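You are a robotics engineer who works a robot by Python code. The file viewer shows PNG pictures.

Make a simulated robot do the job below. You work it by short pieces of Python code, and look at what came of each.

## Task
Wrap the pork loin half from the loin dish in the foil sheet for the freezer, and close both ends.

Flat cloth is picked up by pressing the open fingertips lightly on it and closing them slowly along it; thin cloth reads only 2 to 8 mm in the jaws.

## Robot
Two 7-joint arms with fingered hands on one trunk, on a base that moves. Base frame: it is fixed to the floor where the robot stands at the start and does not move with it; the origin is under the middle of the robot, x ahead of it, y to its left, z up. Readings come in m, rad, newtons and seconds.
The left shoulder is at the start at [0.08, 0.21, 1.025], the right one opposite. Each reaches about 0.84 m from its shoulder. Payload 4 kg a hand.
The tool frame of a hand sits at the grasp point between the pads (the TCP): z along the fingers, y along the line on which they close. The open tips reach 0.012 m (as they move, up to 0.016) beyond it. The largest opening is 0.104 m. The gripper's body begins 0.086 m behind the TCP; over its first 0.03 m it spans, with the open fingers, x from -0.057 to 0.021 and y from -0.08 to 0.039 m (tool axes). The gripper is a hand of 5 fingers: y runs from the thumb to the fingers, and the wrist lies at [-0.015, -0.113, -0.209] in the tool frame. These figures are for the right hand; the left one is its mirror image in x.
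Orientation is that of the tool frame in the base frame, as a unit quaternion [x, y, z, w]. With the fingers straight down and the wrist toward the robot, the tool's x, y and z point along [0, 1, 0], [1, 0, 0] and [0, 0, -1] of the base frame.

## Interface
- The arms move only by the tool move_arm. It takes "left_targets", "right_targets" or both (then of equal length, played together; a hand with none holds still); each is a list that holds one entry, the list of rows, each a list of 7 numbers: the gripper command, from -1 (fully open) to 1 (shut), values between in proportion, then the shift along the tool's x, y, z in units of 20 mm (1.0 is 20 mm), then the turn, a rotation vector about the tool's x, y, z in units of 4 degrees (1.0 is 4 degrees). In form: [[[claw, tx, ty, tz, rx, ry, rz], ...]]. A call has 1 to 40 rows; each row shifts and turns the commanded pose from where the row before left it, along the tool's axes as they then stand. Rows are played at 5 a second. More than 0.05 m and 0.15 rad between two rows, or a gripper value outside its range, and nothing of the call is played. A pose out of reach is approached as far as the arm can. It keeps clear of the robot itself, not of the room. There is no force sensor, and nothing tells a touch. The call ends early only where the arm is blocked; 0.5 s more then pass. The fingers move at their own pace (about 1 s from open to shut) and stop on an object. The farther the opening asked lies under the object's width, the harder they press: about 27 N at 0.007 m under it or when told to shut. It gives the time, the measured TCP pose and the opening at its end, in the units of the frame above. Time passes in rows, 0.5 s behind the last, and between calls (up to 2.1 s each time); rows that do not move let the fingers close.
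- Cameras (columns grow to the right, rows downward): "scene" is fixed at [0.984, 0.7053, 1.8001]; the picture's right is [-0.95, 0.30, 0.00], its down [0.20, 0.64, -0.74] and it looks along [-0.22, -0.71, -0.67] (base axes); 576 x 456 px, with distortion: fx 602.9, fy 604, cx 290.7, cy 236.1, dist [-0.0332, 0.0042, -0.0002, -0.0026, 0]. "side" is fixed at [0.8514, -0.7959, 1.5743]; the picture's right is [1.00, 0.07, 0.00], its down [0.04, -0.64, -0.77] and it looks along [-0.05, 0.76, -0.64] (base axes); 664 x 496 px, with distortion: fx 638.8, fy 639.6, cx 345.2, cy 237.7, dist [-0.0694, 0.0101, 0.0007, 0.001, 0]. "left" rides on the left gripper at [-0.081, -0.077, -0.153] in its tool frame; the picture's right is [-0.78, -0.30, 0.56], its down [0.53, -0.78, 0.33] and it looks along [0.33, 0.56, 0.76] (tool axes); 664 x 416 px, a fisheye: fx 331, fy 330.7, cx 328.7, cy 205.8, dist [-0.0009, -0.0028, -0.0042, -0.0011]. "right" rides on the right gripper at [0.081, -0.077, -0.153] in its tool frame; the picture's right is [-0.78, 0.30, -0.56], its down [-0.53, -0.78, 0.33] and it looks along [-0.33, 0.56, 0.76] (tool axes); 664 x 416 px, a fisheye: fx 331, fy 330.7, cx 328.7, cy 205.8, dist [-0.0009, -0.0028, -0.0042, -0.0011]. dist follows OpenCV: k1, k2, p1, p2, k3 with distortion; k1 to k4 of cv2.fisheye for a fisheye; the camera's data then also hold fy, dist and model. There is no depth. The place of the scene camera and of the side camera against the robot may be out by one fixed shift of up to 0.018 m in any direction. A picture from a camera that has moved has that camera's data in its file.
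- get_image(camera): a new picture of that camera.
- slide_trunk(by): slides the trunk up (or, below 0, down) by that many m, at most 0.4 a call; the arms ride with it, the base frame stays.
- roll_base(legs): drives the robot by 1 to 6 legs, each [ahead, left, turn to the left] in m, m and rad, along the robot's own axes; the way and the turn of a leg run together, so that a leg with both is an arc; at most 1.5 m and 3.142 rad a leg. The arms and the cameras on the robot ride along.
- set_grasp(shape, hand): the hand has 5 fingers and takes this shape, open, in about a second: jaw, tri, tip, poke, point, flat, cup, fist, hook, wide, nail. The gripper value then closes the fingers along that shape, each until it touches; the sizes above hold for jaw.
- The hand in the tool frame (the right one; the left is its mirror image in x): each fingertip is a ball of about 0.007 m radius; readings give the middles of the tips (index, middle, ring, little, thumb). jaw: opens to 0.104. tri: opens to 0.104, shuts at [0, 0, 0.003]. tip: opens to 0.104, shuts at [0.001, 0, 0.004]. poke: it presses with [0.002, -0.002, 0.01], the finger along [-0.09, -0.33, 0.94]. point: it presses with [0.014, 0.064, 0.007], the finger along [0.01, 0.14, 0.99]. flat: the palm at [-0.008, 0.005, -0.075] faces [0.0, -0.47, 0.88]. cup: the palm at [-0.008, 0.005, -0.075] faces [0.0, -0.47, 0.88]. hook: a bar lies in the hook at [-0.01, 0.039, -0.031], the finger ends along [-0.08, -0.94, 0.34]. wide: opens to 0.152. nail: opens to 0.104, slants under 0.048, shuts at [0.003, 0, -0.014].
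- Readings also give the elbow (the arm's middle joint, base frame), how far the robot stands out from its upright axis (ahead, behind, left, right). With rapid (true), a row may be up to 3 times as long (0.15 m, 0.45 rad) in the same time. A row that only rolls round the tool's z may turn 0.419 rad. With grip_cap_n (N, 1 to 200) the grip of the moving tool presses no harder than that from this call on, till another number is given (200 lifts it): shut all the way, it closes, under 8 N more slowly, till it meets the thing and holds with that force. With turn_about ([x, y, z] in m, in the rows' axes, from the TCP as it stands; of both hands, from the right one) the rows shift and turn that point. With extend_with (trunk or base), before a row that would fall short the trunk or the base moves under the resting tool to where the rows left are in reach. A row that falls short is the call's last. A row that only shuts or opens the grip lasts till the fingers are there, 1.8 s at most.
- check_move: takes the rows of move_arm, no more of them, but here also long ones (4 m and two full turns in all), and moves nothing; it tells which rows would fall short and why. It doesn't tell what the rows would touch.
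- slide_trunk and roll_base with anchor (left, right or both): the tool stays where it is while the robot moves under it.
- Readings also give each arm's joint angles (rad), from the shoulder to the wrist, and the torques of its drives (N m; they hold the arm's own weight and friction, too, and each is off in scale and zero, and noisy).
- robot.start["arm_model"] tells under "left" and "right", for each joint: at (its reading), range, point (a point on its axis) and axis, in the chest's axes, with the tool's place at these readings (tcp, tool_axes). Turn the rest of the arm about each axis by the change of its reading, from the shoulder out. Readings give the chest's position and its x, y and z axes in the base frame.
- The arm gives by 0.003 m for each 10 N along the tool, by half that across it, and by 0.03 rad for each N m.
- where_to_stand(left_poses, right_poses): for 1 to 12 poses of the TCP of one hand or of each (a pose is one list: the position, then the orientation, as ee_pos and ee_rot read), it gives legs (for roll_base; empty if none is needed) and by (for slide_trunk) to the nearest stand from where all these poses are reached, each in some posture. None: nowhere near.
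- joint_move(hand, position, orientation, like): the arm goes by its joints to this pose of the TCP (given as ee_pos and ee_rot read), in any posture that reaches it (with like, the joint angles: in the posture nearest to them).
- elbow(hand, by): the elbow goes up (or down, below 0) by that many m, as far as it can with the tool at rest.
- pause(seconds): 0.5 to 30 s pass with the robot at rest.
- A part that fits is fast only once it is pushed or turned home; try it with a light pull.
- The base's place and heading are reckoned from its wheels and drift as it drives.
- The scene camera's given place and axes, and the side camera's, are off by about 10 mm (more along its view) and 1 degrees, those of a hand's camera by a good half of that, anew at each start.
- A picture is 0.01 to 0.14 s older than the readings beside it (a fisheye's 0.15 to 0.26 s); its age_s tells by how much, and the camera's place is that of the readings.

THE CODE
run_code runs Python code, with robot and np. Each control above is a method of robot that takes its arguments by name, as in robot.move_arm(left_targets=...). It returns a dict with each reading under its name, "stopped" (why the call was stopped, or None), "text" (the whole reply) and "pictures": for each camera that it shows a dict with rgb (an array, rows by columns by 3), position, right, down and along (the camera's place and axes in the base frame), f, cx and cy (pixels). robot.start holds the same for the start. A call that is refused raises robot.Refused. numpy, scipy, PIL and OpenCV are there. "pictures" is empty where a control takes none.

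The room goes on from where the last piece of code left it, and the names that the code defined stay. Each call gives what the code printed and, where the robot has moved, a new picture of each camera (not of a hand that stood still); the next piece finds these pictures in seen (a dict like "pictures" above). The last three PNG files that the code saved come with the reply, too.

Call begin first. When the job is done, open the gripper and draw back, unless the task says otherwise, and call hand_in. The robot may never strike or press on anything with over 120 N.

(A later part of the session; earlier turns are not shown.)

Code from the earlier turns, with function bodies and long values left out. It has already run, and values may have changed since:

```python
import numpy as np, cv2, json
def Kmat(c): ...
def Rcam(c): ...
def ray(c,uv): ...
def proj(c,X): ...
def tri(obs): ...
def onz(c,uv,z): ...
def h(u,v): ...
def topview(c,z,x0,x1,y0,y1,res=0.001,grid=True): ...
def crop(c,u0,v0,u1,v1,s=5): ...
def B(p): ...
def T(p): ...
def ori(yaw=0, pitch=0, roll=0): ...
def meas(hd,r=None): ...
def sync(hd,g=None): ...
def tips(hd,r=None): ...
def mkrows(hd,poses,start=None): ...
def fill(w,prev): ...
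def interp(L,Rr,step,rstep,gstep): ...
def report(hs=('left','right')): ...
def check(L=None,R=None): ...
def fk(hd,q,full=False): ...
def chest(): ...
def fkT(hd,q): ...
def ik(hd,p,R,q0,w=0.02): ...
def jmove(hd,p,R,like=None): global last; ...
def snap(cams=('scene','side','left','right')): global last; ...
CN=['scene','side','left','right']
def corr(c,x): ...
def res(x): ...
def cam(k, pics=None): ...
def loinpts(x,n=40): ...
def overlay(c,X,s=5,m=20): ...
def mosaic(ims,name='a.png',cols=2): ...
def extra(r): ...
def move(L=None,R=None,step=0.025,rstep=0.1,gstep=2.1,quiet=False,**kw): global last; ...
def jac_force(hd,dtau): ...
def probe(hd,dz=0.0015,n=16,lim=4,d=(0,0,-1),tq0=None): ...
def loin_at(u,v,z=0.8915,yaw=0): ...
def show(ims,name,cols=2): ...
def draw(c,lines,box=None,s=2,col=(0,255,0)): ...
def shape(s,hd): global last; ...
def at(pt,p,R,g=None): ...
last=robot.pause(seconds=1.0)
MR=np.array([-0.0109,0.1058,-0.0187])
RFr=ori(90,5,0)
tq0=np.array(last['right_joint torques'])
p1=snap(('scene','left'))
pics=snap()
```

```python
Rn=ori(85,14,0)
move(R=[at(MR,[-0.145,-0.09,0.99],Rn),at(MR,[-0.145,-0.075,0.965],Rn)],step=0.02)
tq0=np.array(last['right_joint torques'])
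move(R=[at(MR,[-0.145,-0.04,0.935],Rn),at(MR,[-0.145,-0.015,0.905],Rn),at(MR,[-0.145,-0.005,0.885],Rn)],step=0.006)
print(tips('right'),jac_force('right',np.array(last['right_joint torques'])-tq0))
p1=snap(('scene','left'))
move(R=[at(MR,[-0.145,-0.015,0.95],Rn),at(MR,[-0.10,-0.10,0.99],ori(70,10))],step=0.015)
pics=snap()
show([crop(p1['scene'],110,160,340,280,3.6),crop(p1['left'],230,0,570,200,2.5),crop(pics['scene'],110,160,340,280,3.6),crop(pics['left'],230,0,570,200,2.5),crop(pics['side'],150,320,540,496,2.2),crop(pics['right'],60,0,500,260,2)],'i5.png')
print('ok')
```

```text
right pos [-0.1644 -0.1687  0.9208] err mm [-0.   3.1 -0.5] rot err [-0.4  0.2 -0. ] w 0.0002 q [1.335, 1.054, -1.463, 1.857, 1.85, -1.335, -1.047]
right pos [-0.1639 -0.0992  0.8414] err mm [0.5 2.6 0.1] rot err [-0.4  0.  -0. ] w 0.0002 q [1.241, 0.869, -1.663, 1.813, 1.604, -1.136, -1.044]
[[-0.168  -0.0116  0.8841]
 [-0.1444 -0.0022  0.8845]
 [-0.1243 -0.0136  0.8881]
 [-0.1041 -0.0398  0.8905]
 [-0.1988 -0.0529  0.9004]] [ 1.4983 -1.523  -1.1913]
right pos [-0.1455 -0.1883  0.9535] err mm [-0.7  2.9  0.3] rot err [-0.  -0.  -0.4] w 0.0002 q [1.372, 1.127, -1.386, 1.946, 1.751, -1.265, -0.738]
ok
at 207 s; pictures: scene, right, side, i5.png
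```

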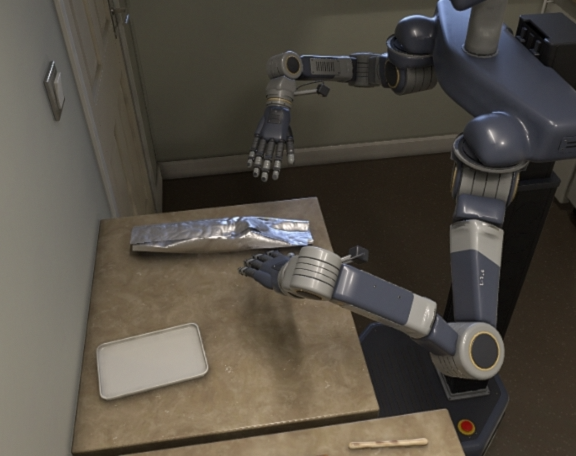

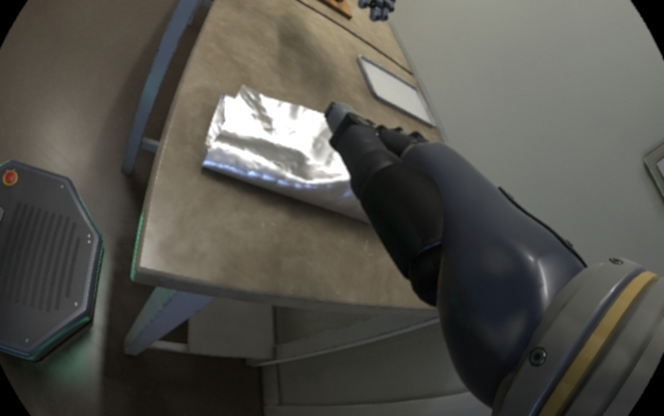

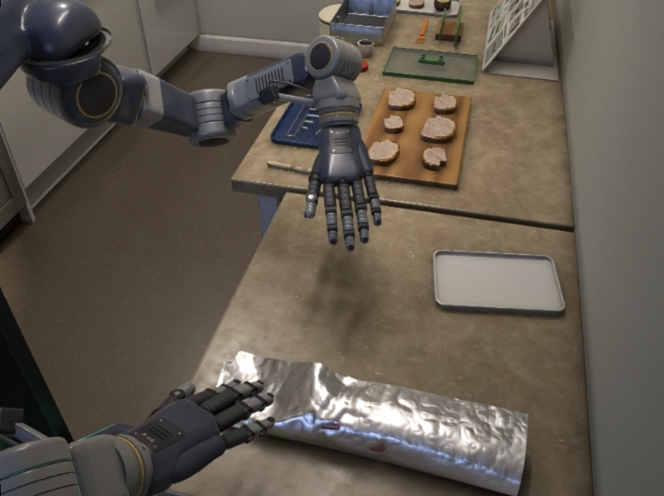

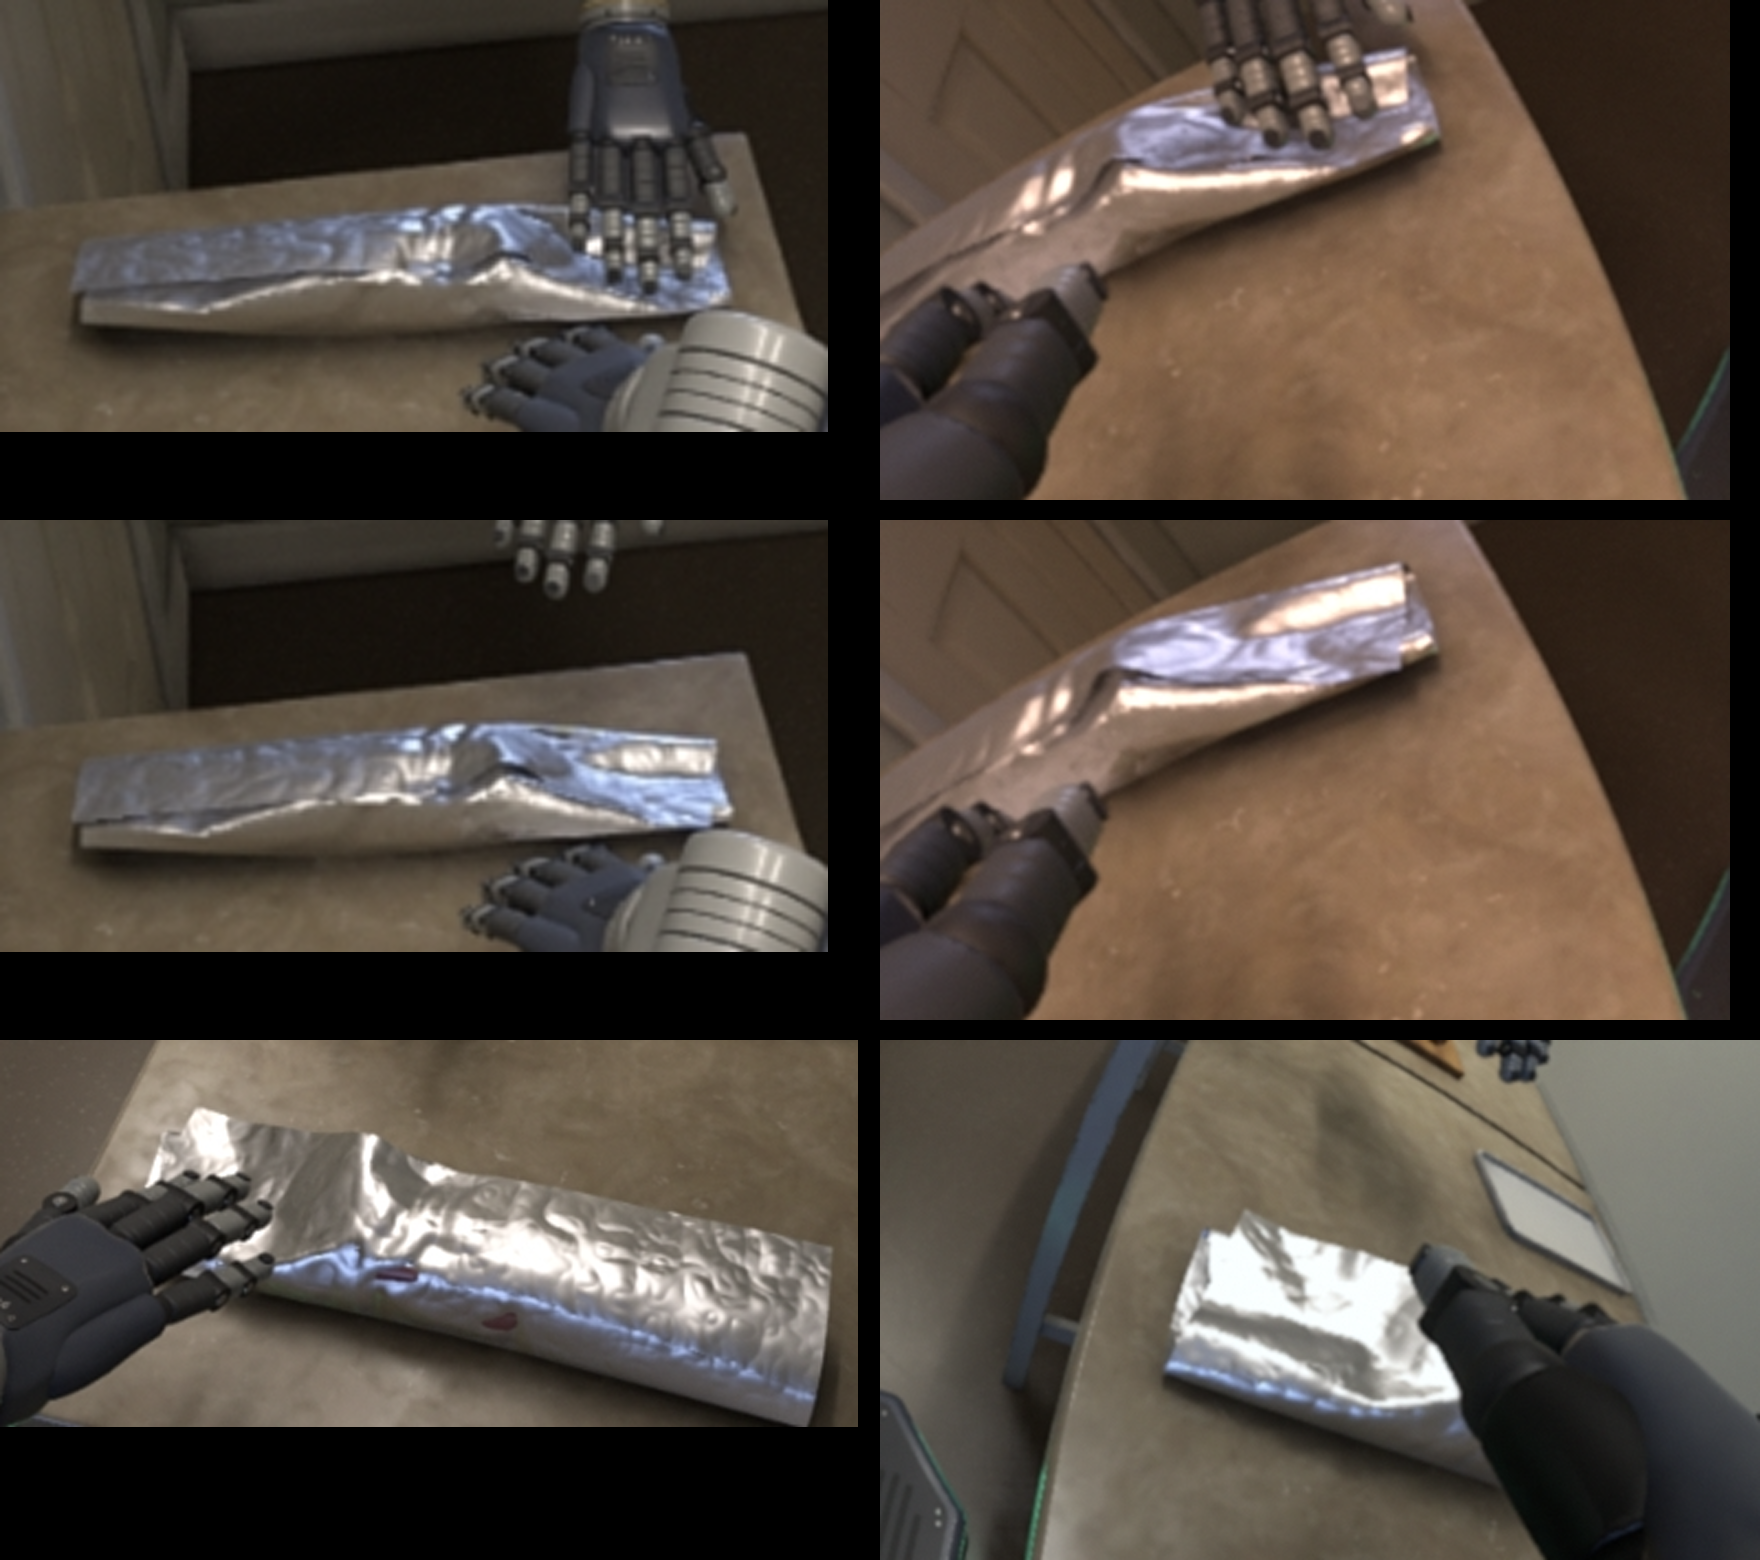

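```python
Rf=ori(68,14,0)
check(R=[at(MR,[0.165,-0.04,0.99],Rf),at(MR,[0.165,-0.01,0.885],Rf)])
move(R=[at(MR,[0.10,-0.06,1.0],Rf),at(MR,[0.165,-0.035,0.975],Rf)],step=0.02)
tq0=np.array(last['right_joint torques'])
move(R=[at(MR,[0.165,-0.022,0.93],Rf),at(MR,[0.165,-0.015,0.905],Rf),at(MR,[0.165,-0.012,0.885],Rf)],step=0.006)
print(tips('right'),jac_force('right',np.array(last['right_joint torques'])-tq0))
p1=snap(('scene','left'))
move(R=[at(MR,[0.165,-0.02,0.95],Rf),at(MR,[0.08,-0.14,0.99],ori(70,10))],step=0.015)
pics=snap()
show([crop(p1['scene'],110,160,340,280,3.6),crop(pics['scene'],110,160,340,280,3.6),crop(pics['side'],150,320,540,496,2.2),crop(pics['right'],60,0,500,260,2)],'i6.png')
print('ok')
```

```text
every row is in reach
right fingertips at the last pose, as now bent (base frame): [[0.975, -0.308, 0.883], [1.001, -0.308, 0.884], [1.014, -0.327, 0.887], [1.019, -0.361, 0.89], [0.928, -0.329, 0.899]]
right pos [ 0.1184 -0.1196  0.932 ] err mm [0.3 2.3 0.7] rot err [-0.1  0.3 -0.2] w 0.0002 q [0.482, 1.286, -1.166, 0.782, 1.85, -1.155, -1.098]
right pos [ 0.1186 -0.098   0.8401] err mm [ 0.5  0.9 -1.2] rot err [-0.   0.3 -0.1] w 0.0002 q [0.396, 1.143, -1.169, 0.66, 1.84, -1.044, -1.253]
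[[ 0.1407 -0.015   0.881 ]
 [ 0.1658 -0.0111  0.8836]
 [ 0.1817 -0.0279  0.887 ]
 [ 0.1931 -0.0602  0.8892]
 [ 0.0989 -0.0437  0.8995]] [ 1.6367 -0.0483 -1.3534]
right pos [ 0.0337 -0.2297  0.9521] err mm [-1.5  1.4 -1.1] rot err [-0.3 -0.1 -0.5] w 0.0002 q [0.869, 1.278, -1.213, 1.129, 1.85, -1.328, -1.072]
ok
at 218 s; pictures: scene, right, side, i6.png
```

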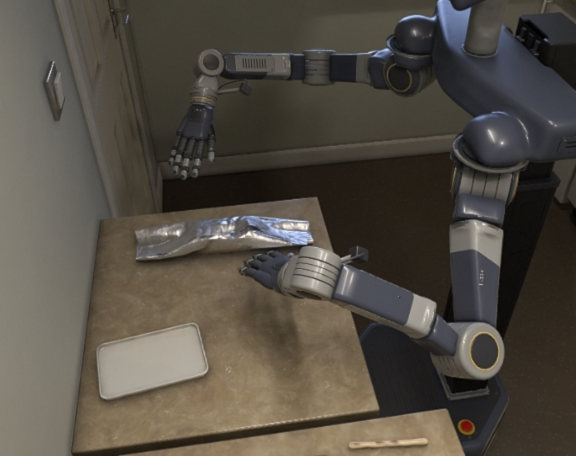

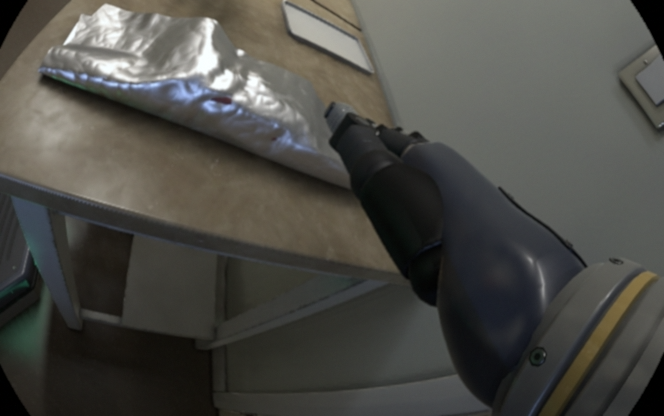

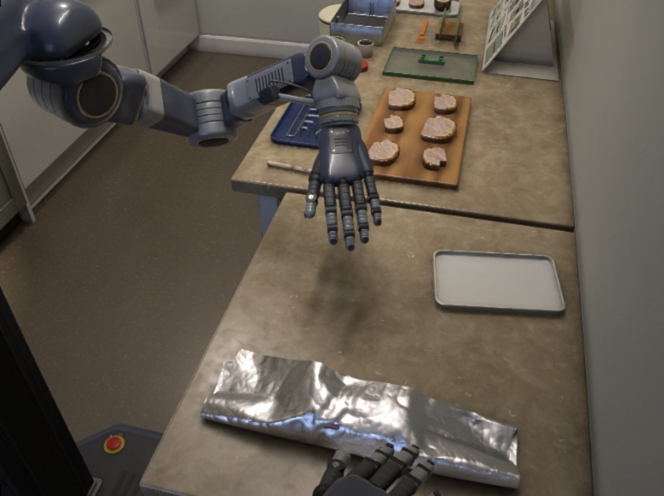

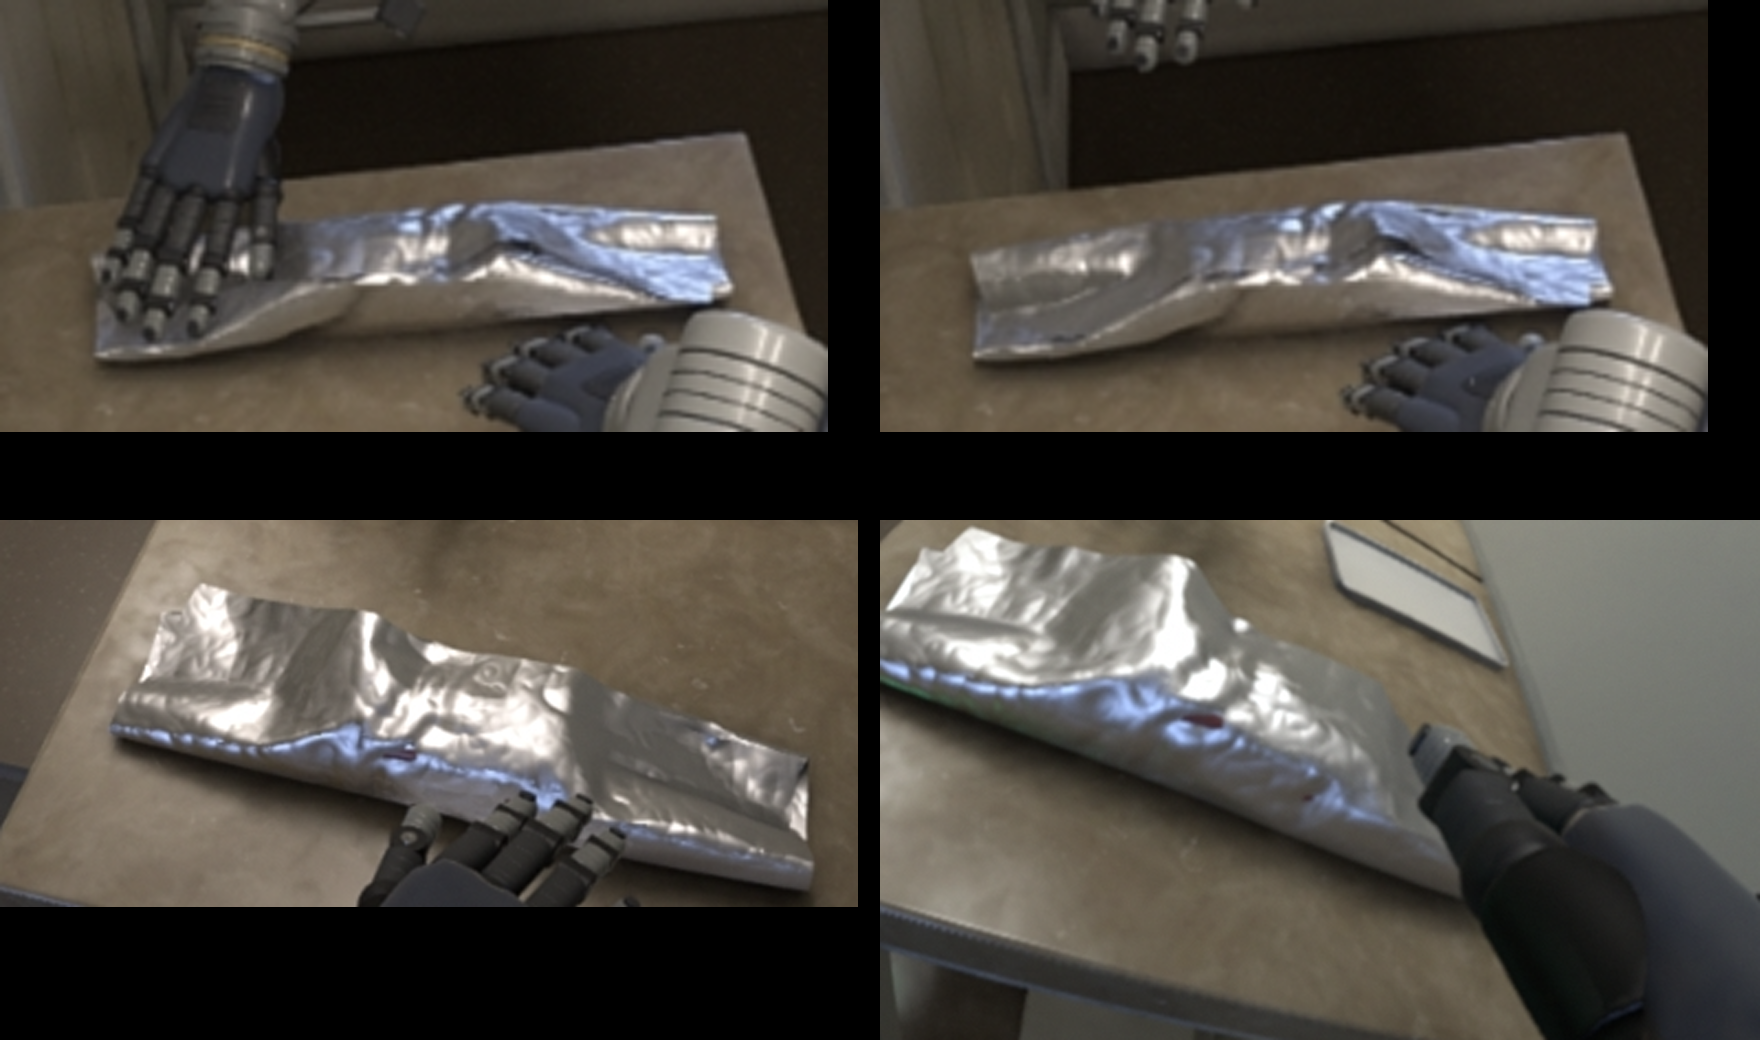

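```python
move(R=[at(MR,[-0.08,-0.24,1.0],ori(60,10))],step=0.025)
shape('jaw','left'); sync('left')
RP=ori(-90,0,8)
move(L=[([-0.02,0.08,1.0],RP,-1),([-0.005,-0.048,0.965],RP,-1)],step=0.02)
pics=snap()
show([overlay(cam(k,pics),loin_at(0.003,-0.05,0.887),4,40) for k in CN],'l6.png')
print(tips('left'))
```

```text
right pos [-0.1405 -0.3198  0.965 ] err mm [-0.5  2.2  1.8] rot err [-0.2 -0.2 -0.2] w 0.0002 q [1.578, 1.136, -1.258, 1.747, 1.843, -1.445, -0.932]
jaw [[-0.0069, 0.059, 0.0021], [0.011, 0.0627, 0.0046], [0.0285, 0.0646, -0.0007], [0.0442, 0.0596, -0.0202], [-0.0101, -0.0531, 0.0028]] []
left pos [-0.0058 -0.0462  0.9656] err mm [-0.8  1.8  0.6] rot err [ 0.2 -0.  -0.2] w 0.0976 q [0.232, 1.262, -1.091, 1.25, 1.426, -1.325, -0.749]
[[-0.0119 -0.1054  0.9607]
 [ 0.0055 -0.1057  0.9633]
 [ 0.0205 -0.1053  0.9689]
 [ 0.0334 -0.1019  0.9888]
 [-0.007   0.0127  0.9634]]
at 226 s; pictures: scene, right, left, side, l6.png
```

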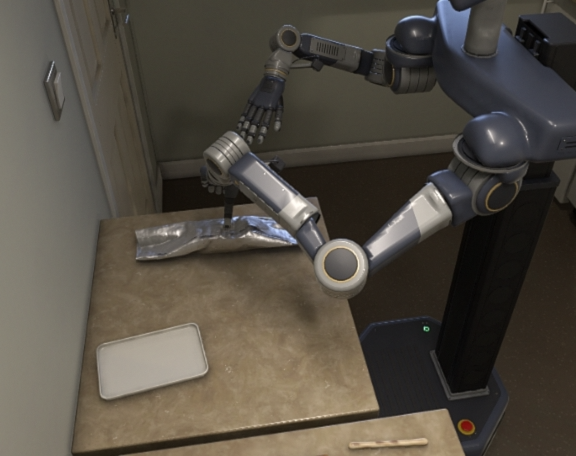

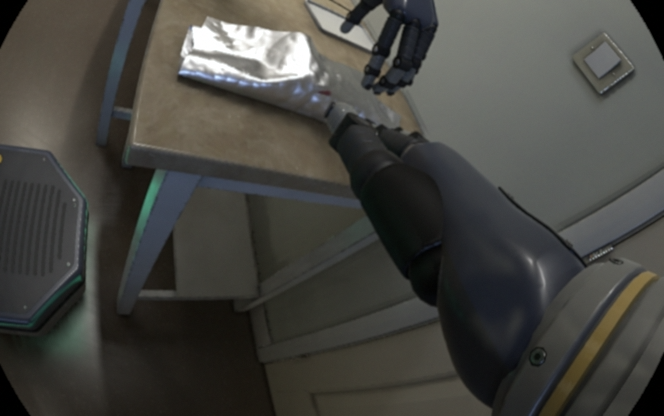

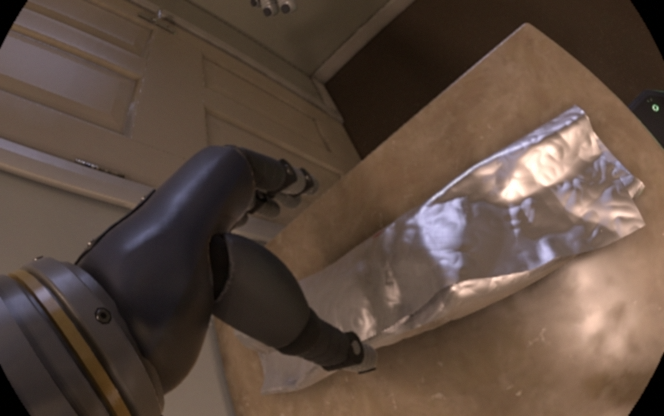

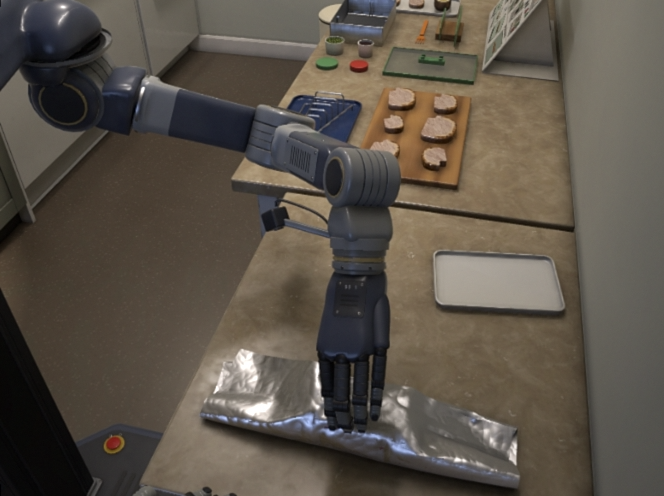

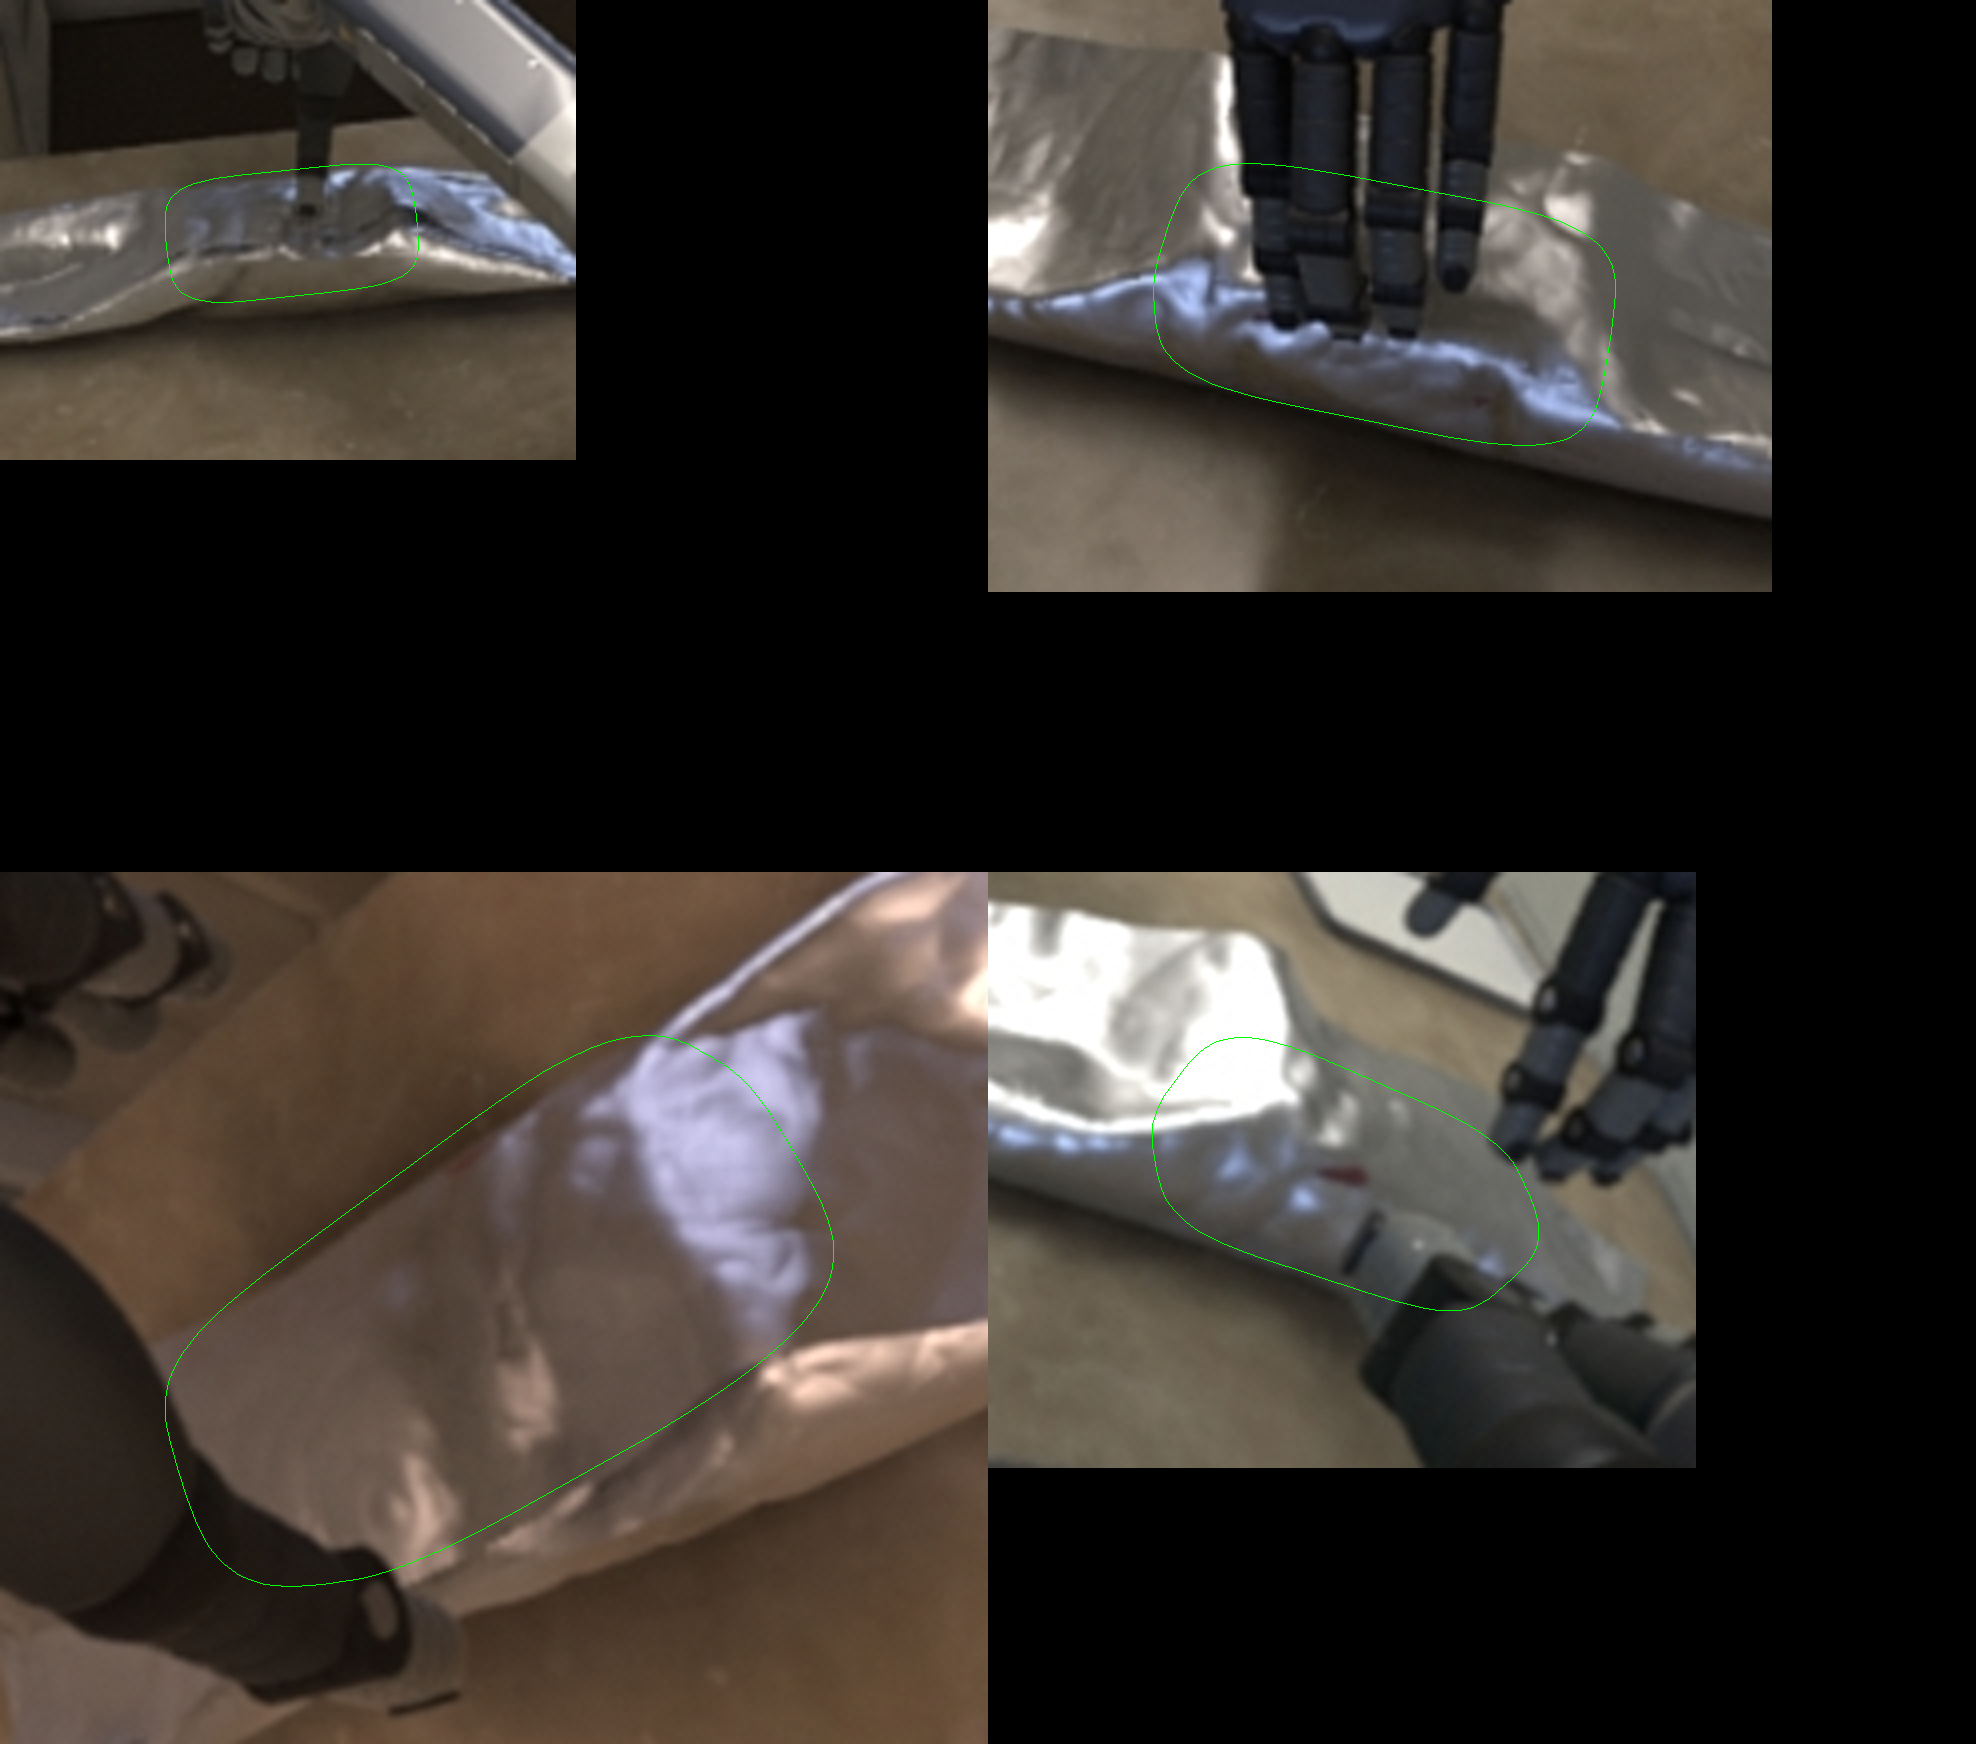

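```python
move(L=[([0.0,-0.045,0.93],RP,-1),([0.0,-0.045,0.890],RP,-1)],step=0.008)
move(L=[(None,None,-0.3)],gstep=0.1,grip_cap_n=9)
move(L=[(None,None,0.2),(None,None,0.2),(None,None,0.2)],gstep=0.1,grip_cap_n=9)
print(tips('left'))
check(L=[([-0.02,-0.035,0.893],ori(-60,0,8)),([-0.05,-0.02,0.893],ori(0,0,8)),([-0.06,0.03,0.893],ori(0,0,8))])
```

```text
left pos [ 0.0001 -0.0435  0.8884] err mm [ 0.1  1.5 -1.6] rot err [ 0.3 -0.1 -0.2] w 0.0976 q [0.246, 1.127, -1.155, 1.196, 1.368, -1.208, -0.859]
left pos [ 0.0003 -0.0434  0.8884] err mm [ 0.3  1.6 -1.6] rot err [ 0.3 -0.  -0.2] w 0.0757 q [0.244, 1.127, -1.155, 1.196, 1.37, -1.21, -0.859]
left pos [ 0.0005 -0.0434  0.8884] err mm [ 0.5  1.6 -1.6] rot err [ 0.3  0.1 -0.1] w 0.0713 q [0.246, 1.127, -1.154, 1.196, 1.37, -1.21, -0.86]
[[-0.005  -0.085   0.8834]
 [ 0.0118 -0.0847  0.886 ]
 [ 0.0288 -0.0831  0.8918]
 [ 0.0403 -0.0833  0.9058]
 [ 0.0008 -0.001   0.8836]]
every row is in reach
left fingertips at the last pose, as now bent (base frame): [[0.824, -0.247, 0.887], [0.826, -0.23, 0.89], [0.826, -0.214, 0.896], [0.828, -0.202, 0.91], [0.742, -0.229, 0.888]]
at 236 s; pictures: scene, left, side
```

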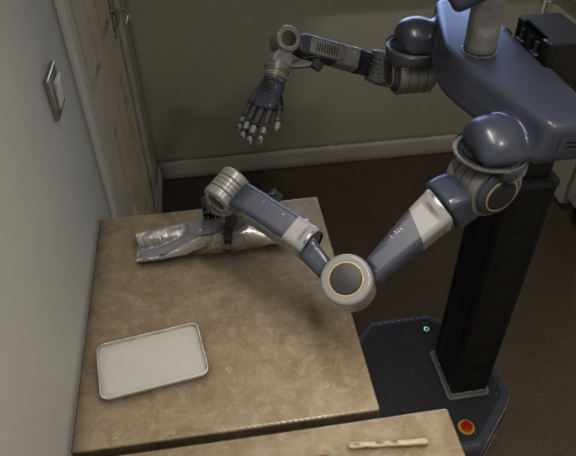

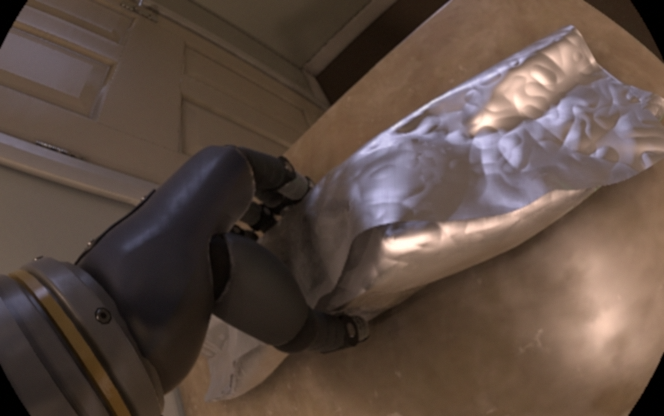

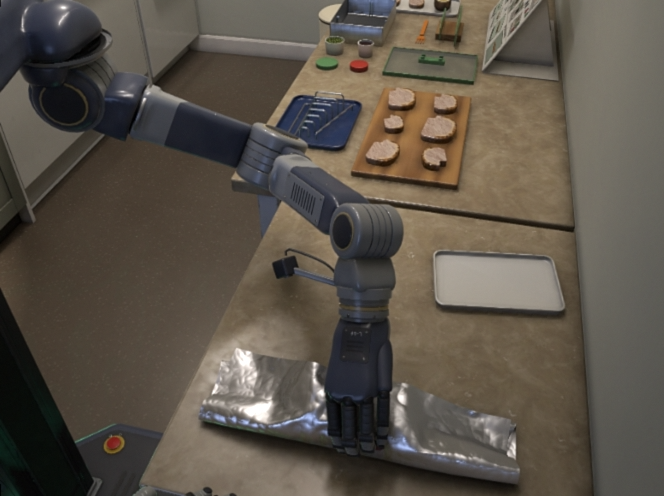

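```python
move(L=[([0.0,-0.045,0.897],RP)],step=0.002,grip_cap_n=12)
move(L=[([-0.02,-0.035,0.897],ori(-60,0,8)),([-0.035,-0.025,0.897],ori(-35,0,8))],step=0.006,rstep=0.05)
```

```text
left pos [-0.0002 -0.0437  0.8961] err mm [-0.2  1.3 -0.9] rot err [ 0.4  0.1 -0.1] w 0.0695 q [0.243, 1.141, -1.147, 1.201, 1.374, -1.222, -0.846]
left pos [-0.0342 -0.0237  0.8958] err mm [ 0.8  1.3 -1.2] rot err [-0.   0.1 -0.1] w 0.0694 q [0.291, 1.002, -1.257, 1.656, 0.564, -1.382, 0.49]
at 242 s; pictures: scene, left, side
```

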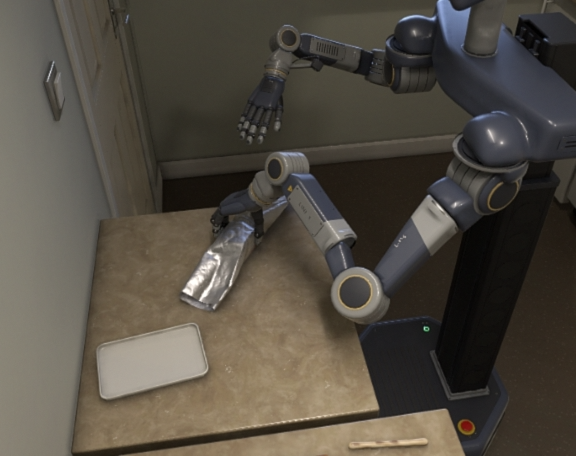

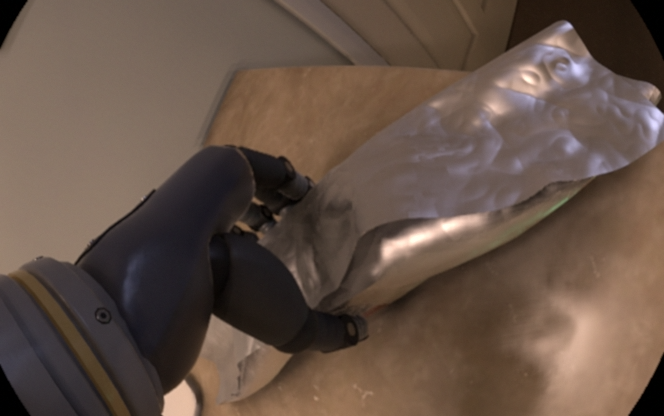

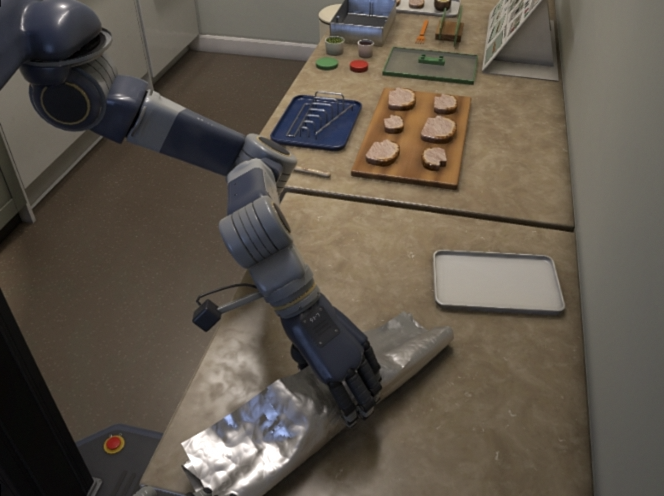

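```python
RQ=ori(0,0,8)
move(L=[([-0.045,-0.01,0.897],RQ),([-0.045,0.03,0.897],RQ)],step=0.006,rstep=0.05)
probe('left',dz=0.002,n=6,lim=3.5)
move(L=[(None,None,-0.3),(None,None,-0.95),(None,None,-0.95)],gstep=0.15)
move(L=[([-0.045,0.025,0.97],RQ),([-0.12,0.17,1.0],ori(-25,10,0))],step=0.015)
print(T(last['left_elbow']))
pics=snap()
show([crop(pics['scene'],190,185,350,345,5),crop(pics['side'],200,250,440,496,3.3)],'j1.png')
print('ok')
```

```text
left pos [-0.0437  0.0324  0.8956] err mm [ 1.3  2.4 -1.4] rot err [-0.  -0.  -0.1] w 0.0694 q [0.253, 0.956, -1.244, 1.712, 0.302, -1.756, 1.012]
[-0.045  0.03   0.895] dev [ 0.6  2.3 -1. ] tipz [0.8892 0.8919 0.8979 0.9115 0.8902] F [-0. -0. -0.]
[-0.045  0.03   0.893] dev [ 0.1  1.9 -1.2] tipz [0.8871 0.8899 0.8959 0.9096 0.8879] F [-0.9 -0.5  2.4]
[-0.045  0.03   0.891] dev [-0.6  3.1  0.2] tipz [0.8865 0.8877 0.8952 0.9089 0.8873] F [-0.4 -0.8  5.3]
left pos [-0.0445  0.033   0.8895] err mm [ 0.5  3.  -1.5] rot err [ 0.1 -0.  -0.2] w 0.095 q [0.257, 0.942, -1.255, 1.705, 0.288, -1.74, 1.014]
left pos [-0.1193  0.1721  0.9986] err mm [ 0.7  2.1 -1.4] rot err [ 0.3 -0.2  0.2] w 0.095 q [1.049, 0.806, -0.997, 2.265, 0.88, -1.616, 0.229]
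[-0.3739  0.3997  0.9567]
ok
at 261 s; pictures: scene, left, side, j1.png
```

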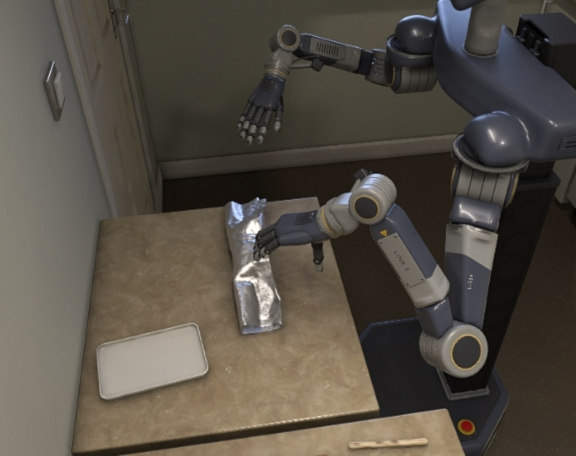

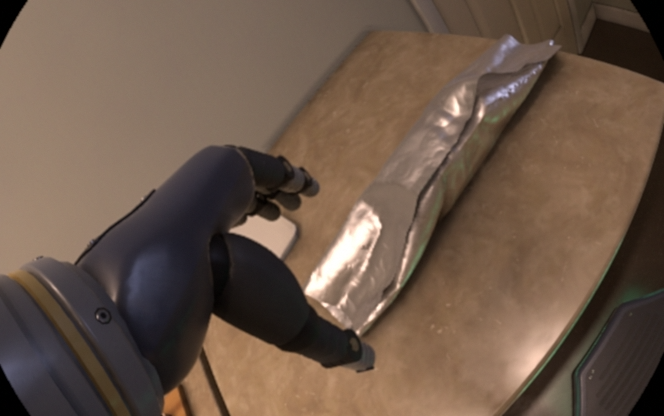

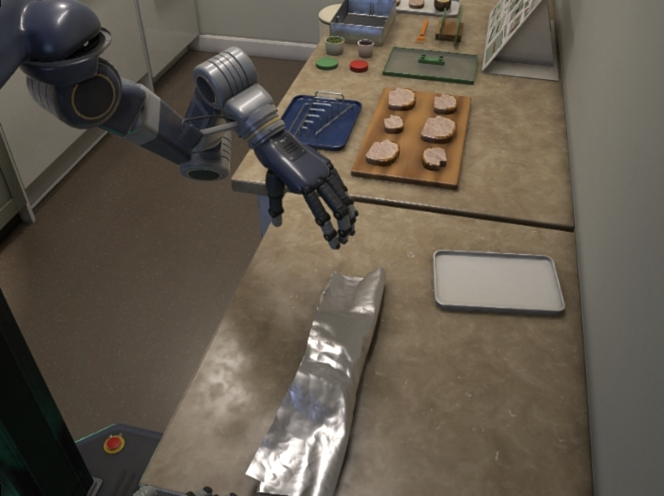

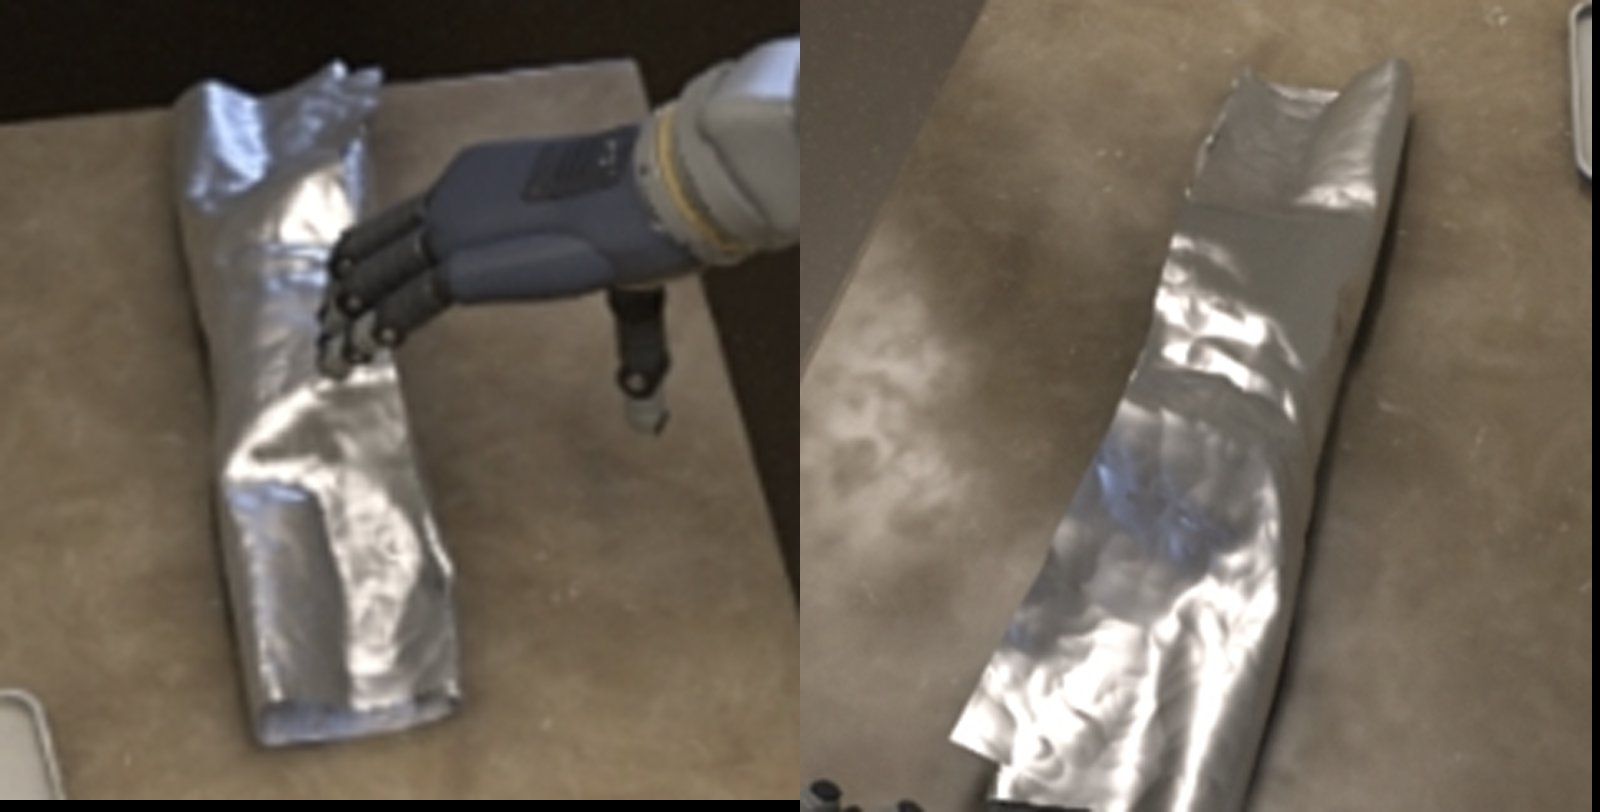

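```python
last=robot.slide_trunk(by=0.07); sync('left');sync('right')
shape('flat','left'); last=robot.pause(seconds=0.6)
MF=np.array([0.0106,0.1061,-0.0188])
move(L=[at(MF,[-0.01,0.26,0.97],ori(-85,10))],R=[at(MR,[-0.01,-0.20,0.96],ori(85,10))],step=0.02)
print(T(last['left_elbow']),T(last['right_elbow']))
pics=snap()
show([crop(pics['scene'],190,185,350,345,4.5),crop(pics['side'],200,250,440,496,3),crop(pics['left'],250,0,560,220,3),crop(pics['right'],100,0,410,220,3)],'j2.png')
print('ok')
```

```text
flat [[-0.0115, 0.0966, -0.0241], [0.0085, 0.1014, -0.0136], [0.0315, 0.0956, -0.0224], [0.0524, 0.0718, -0.0298], [-0.0468, 0.0528, -0.0455]] []
left pos [-0.027   0.3577  0.934 ] err mm [ 2.4 -2.2  0.9] rot err [-0.1  0.2 -0.2] w 0.0962 q [0.909, 1.098, -0.922, 0.768, 1.604, -1.777, -1.7]
right pos [-0.0317 -0.2973  0.9251] err mm [-2.   2.3  1.9] rot err [ 0.2 -0.1 -0. ] w 0.0002 q [0.997, 1.127, -1.283, 0.997, 1.873, -1.534, -1.567]
[-0.3143  0.4226  1.0946] [-0.3327 -0.4448  1.107 ]
ok
at 270 s; pictures: scene, right, left, side, j2.png
```

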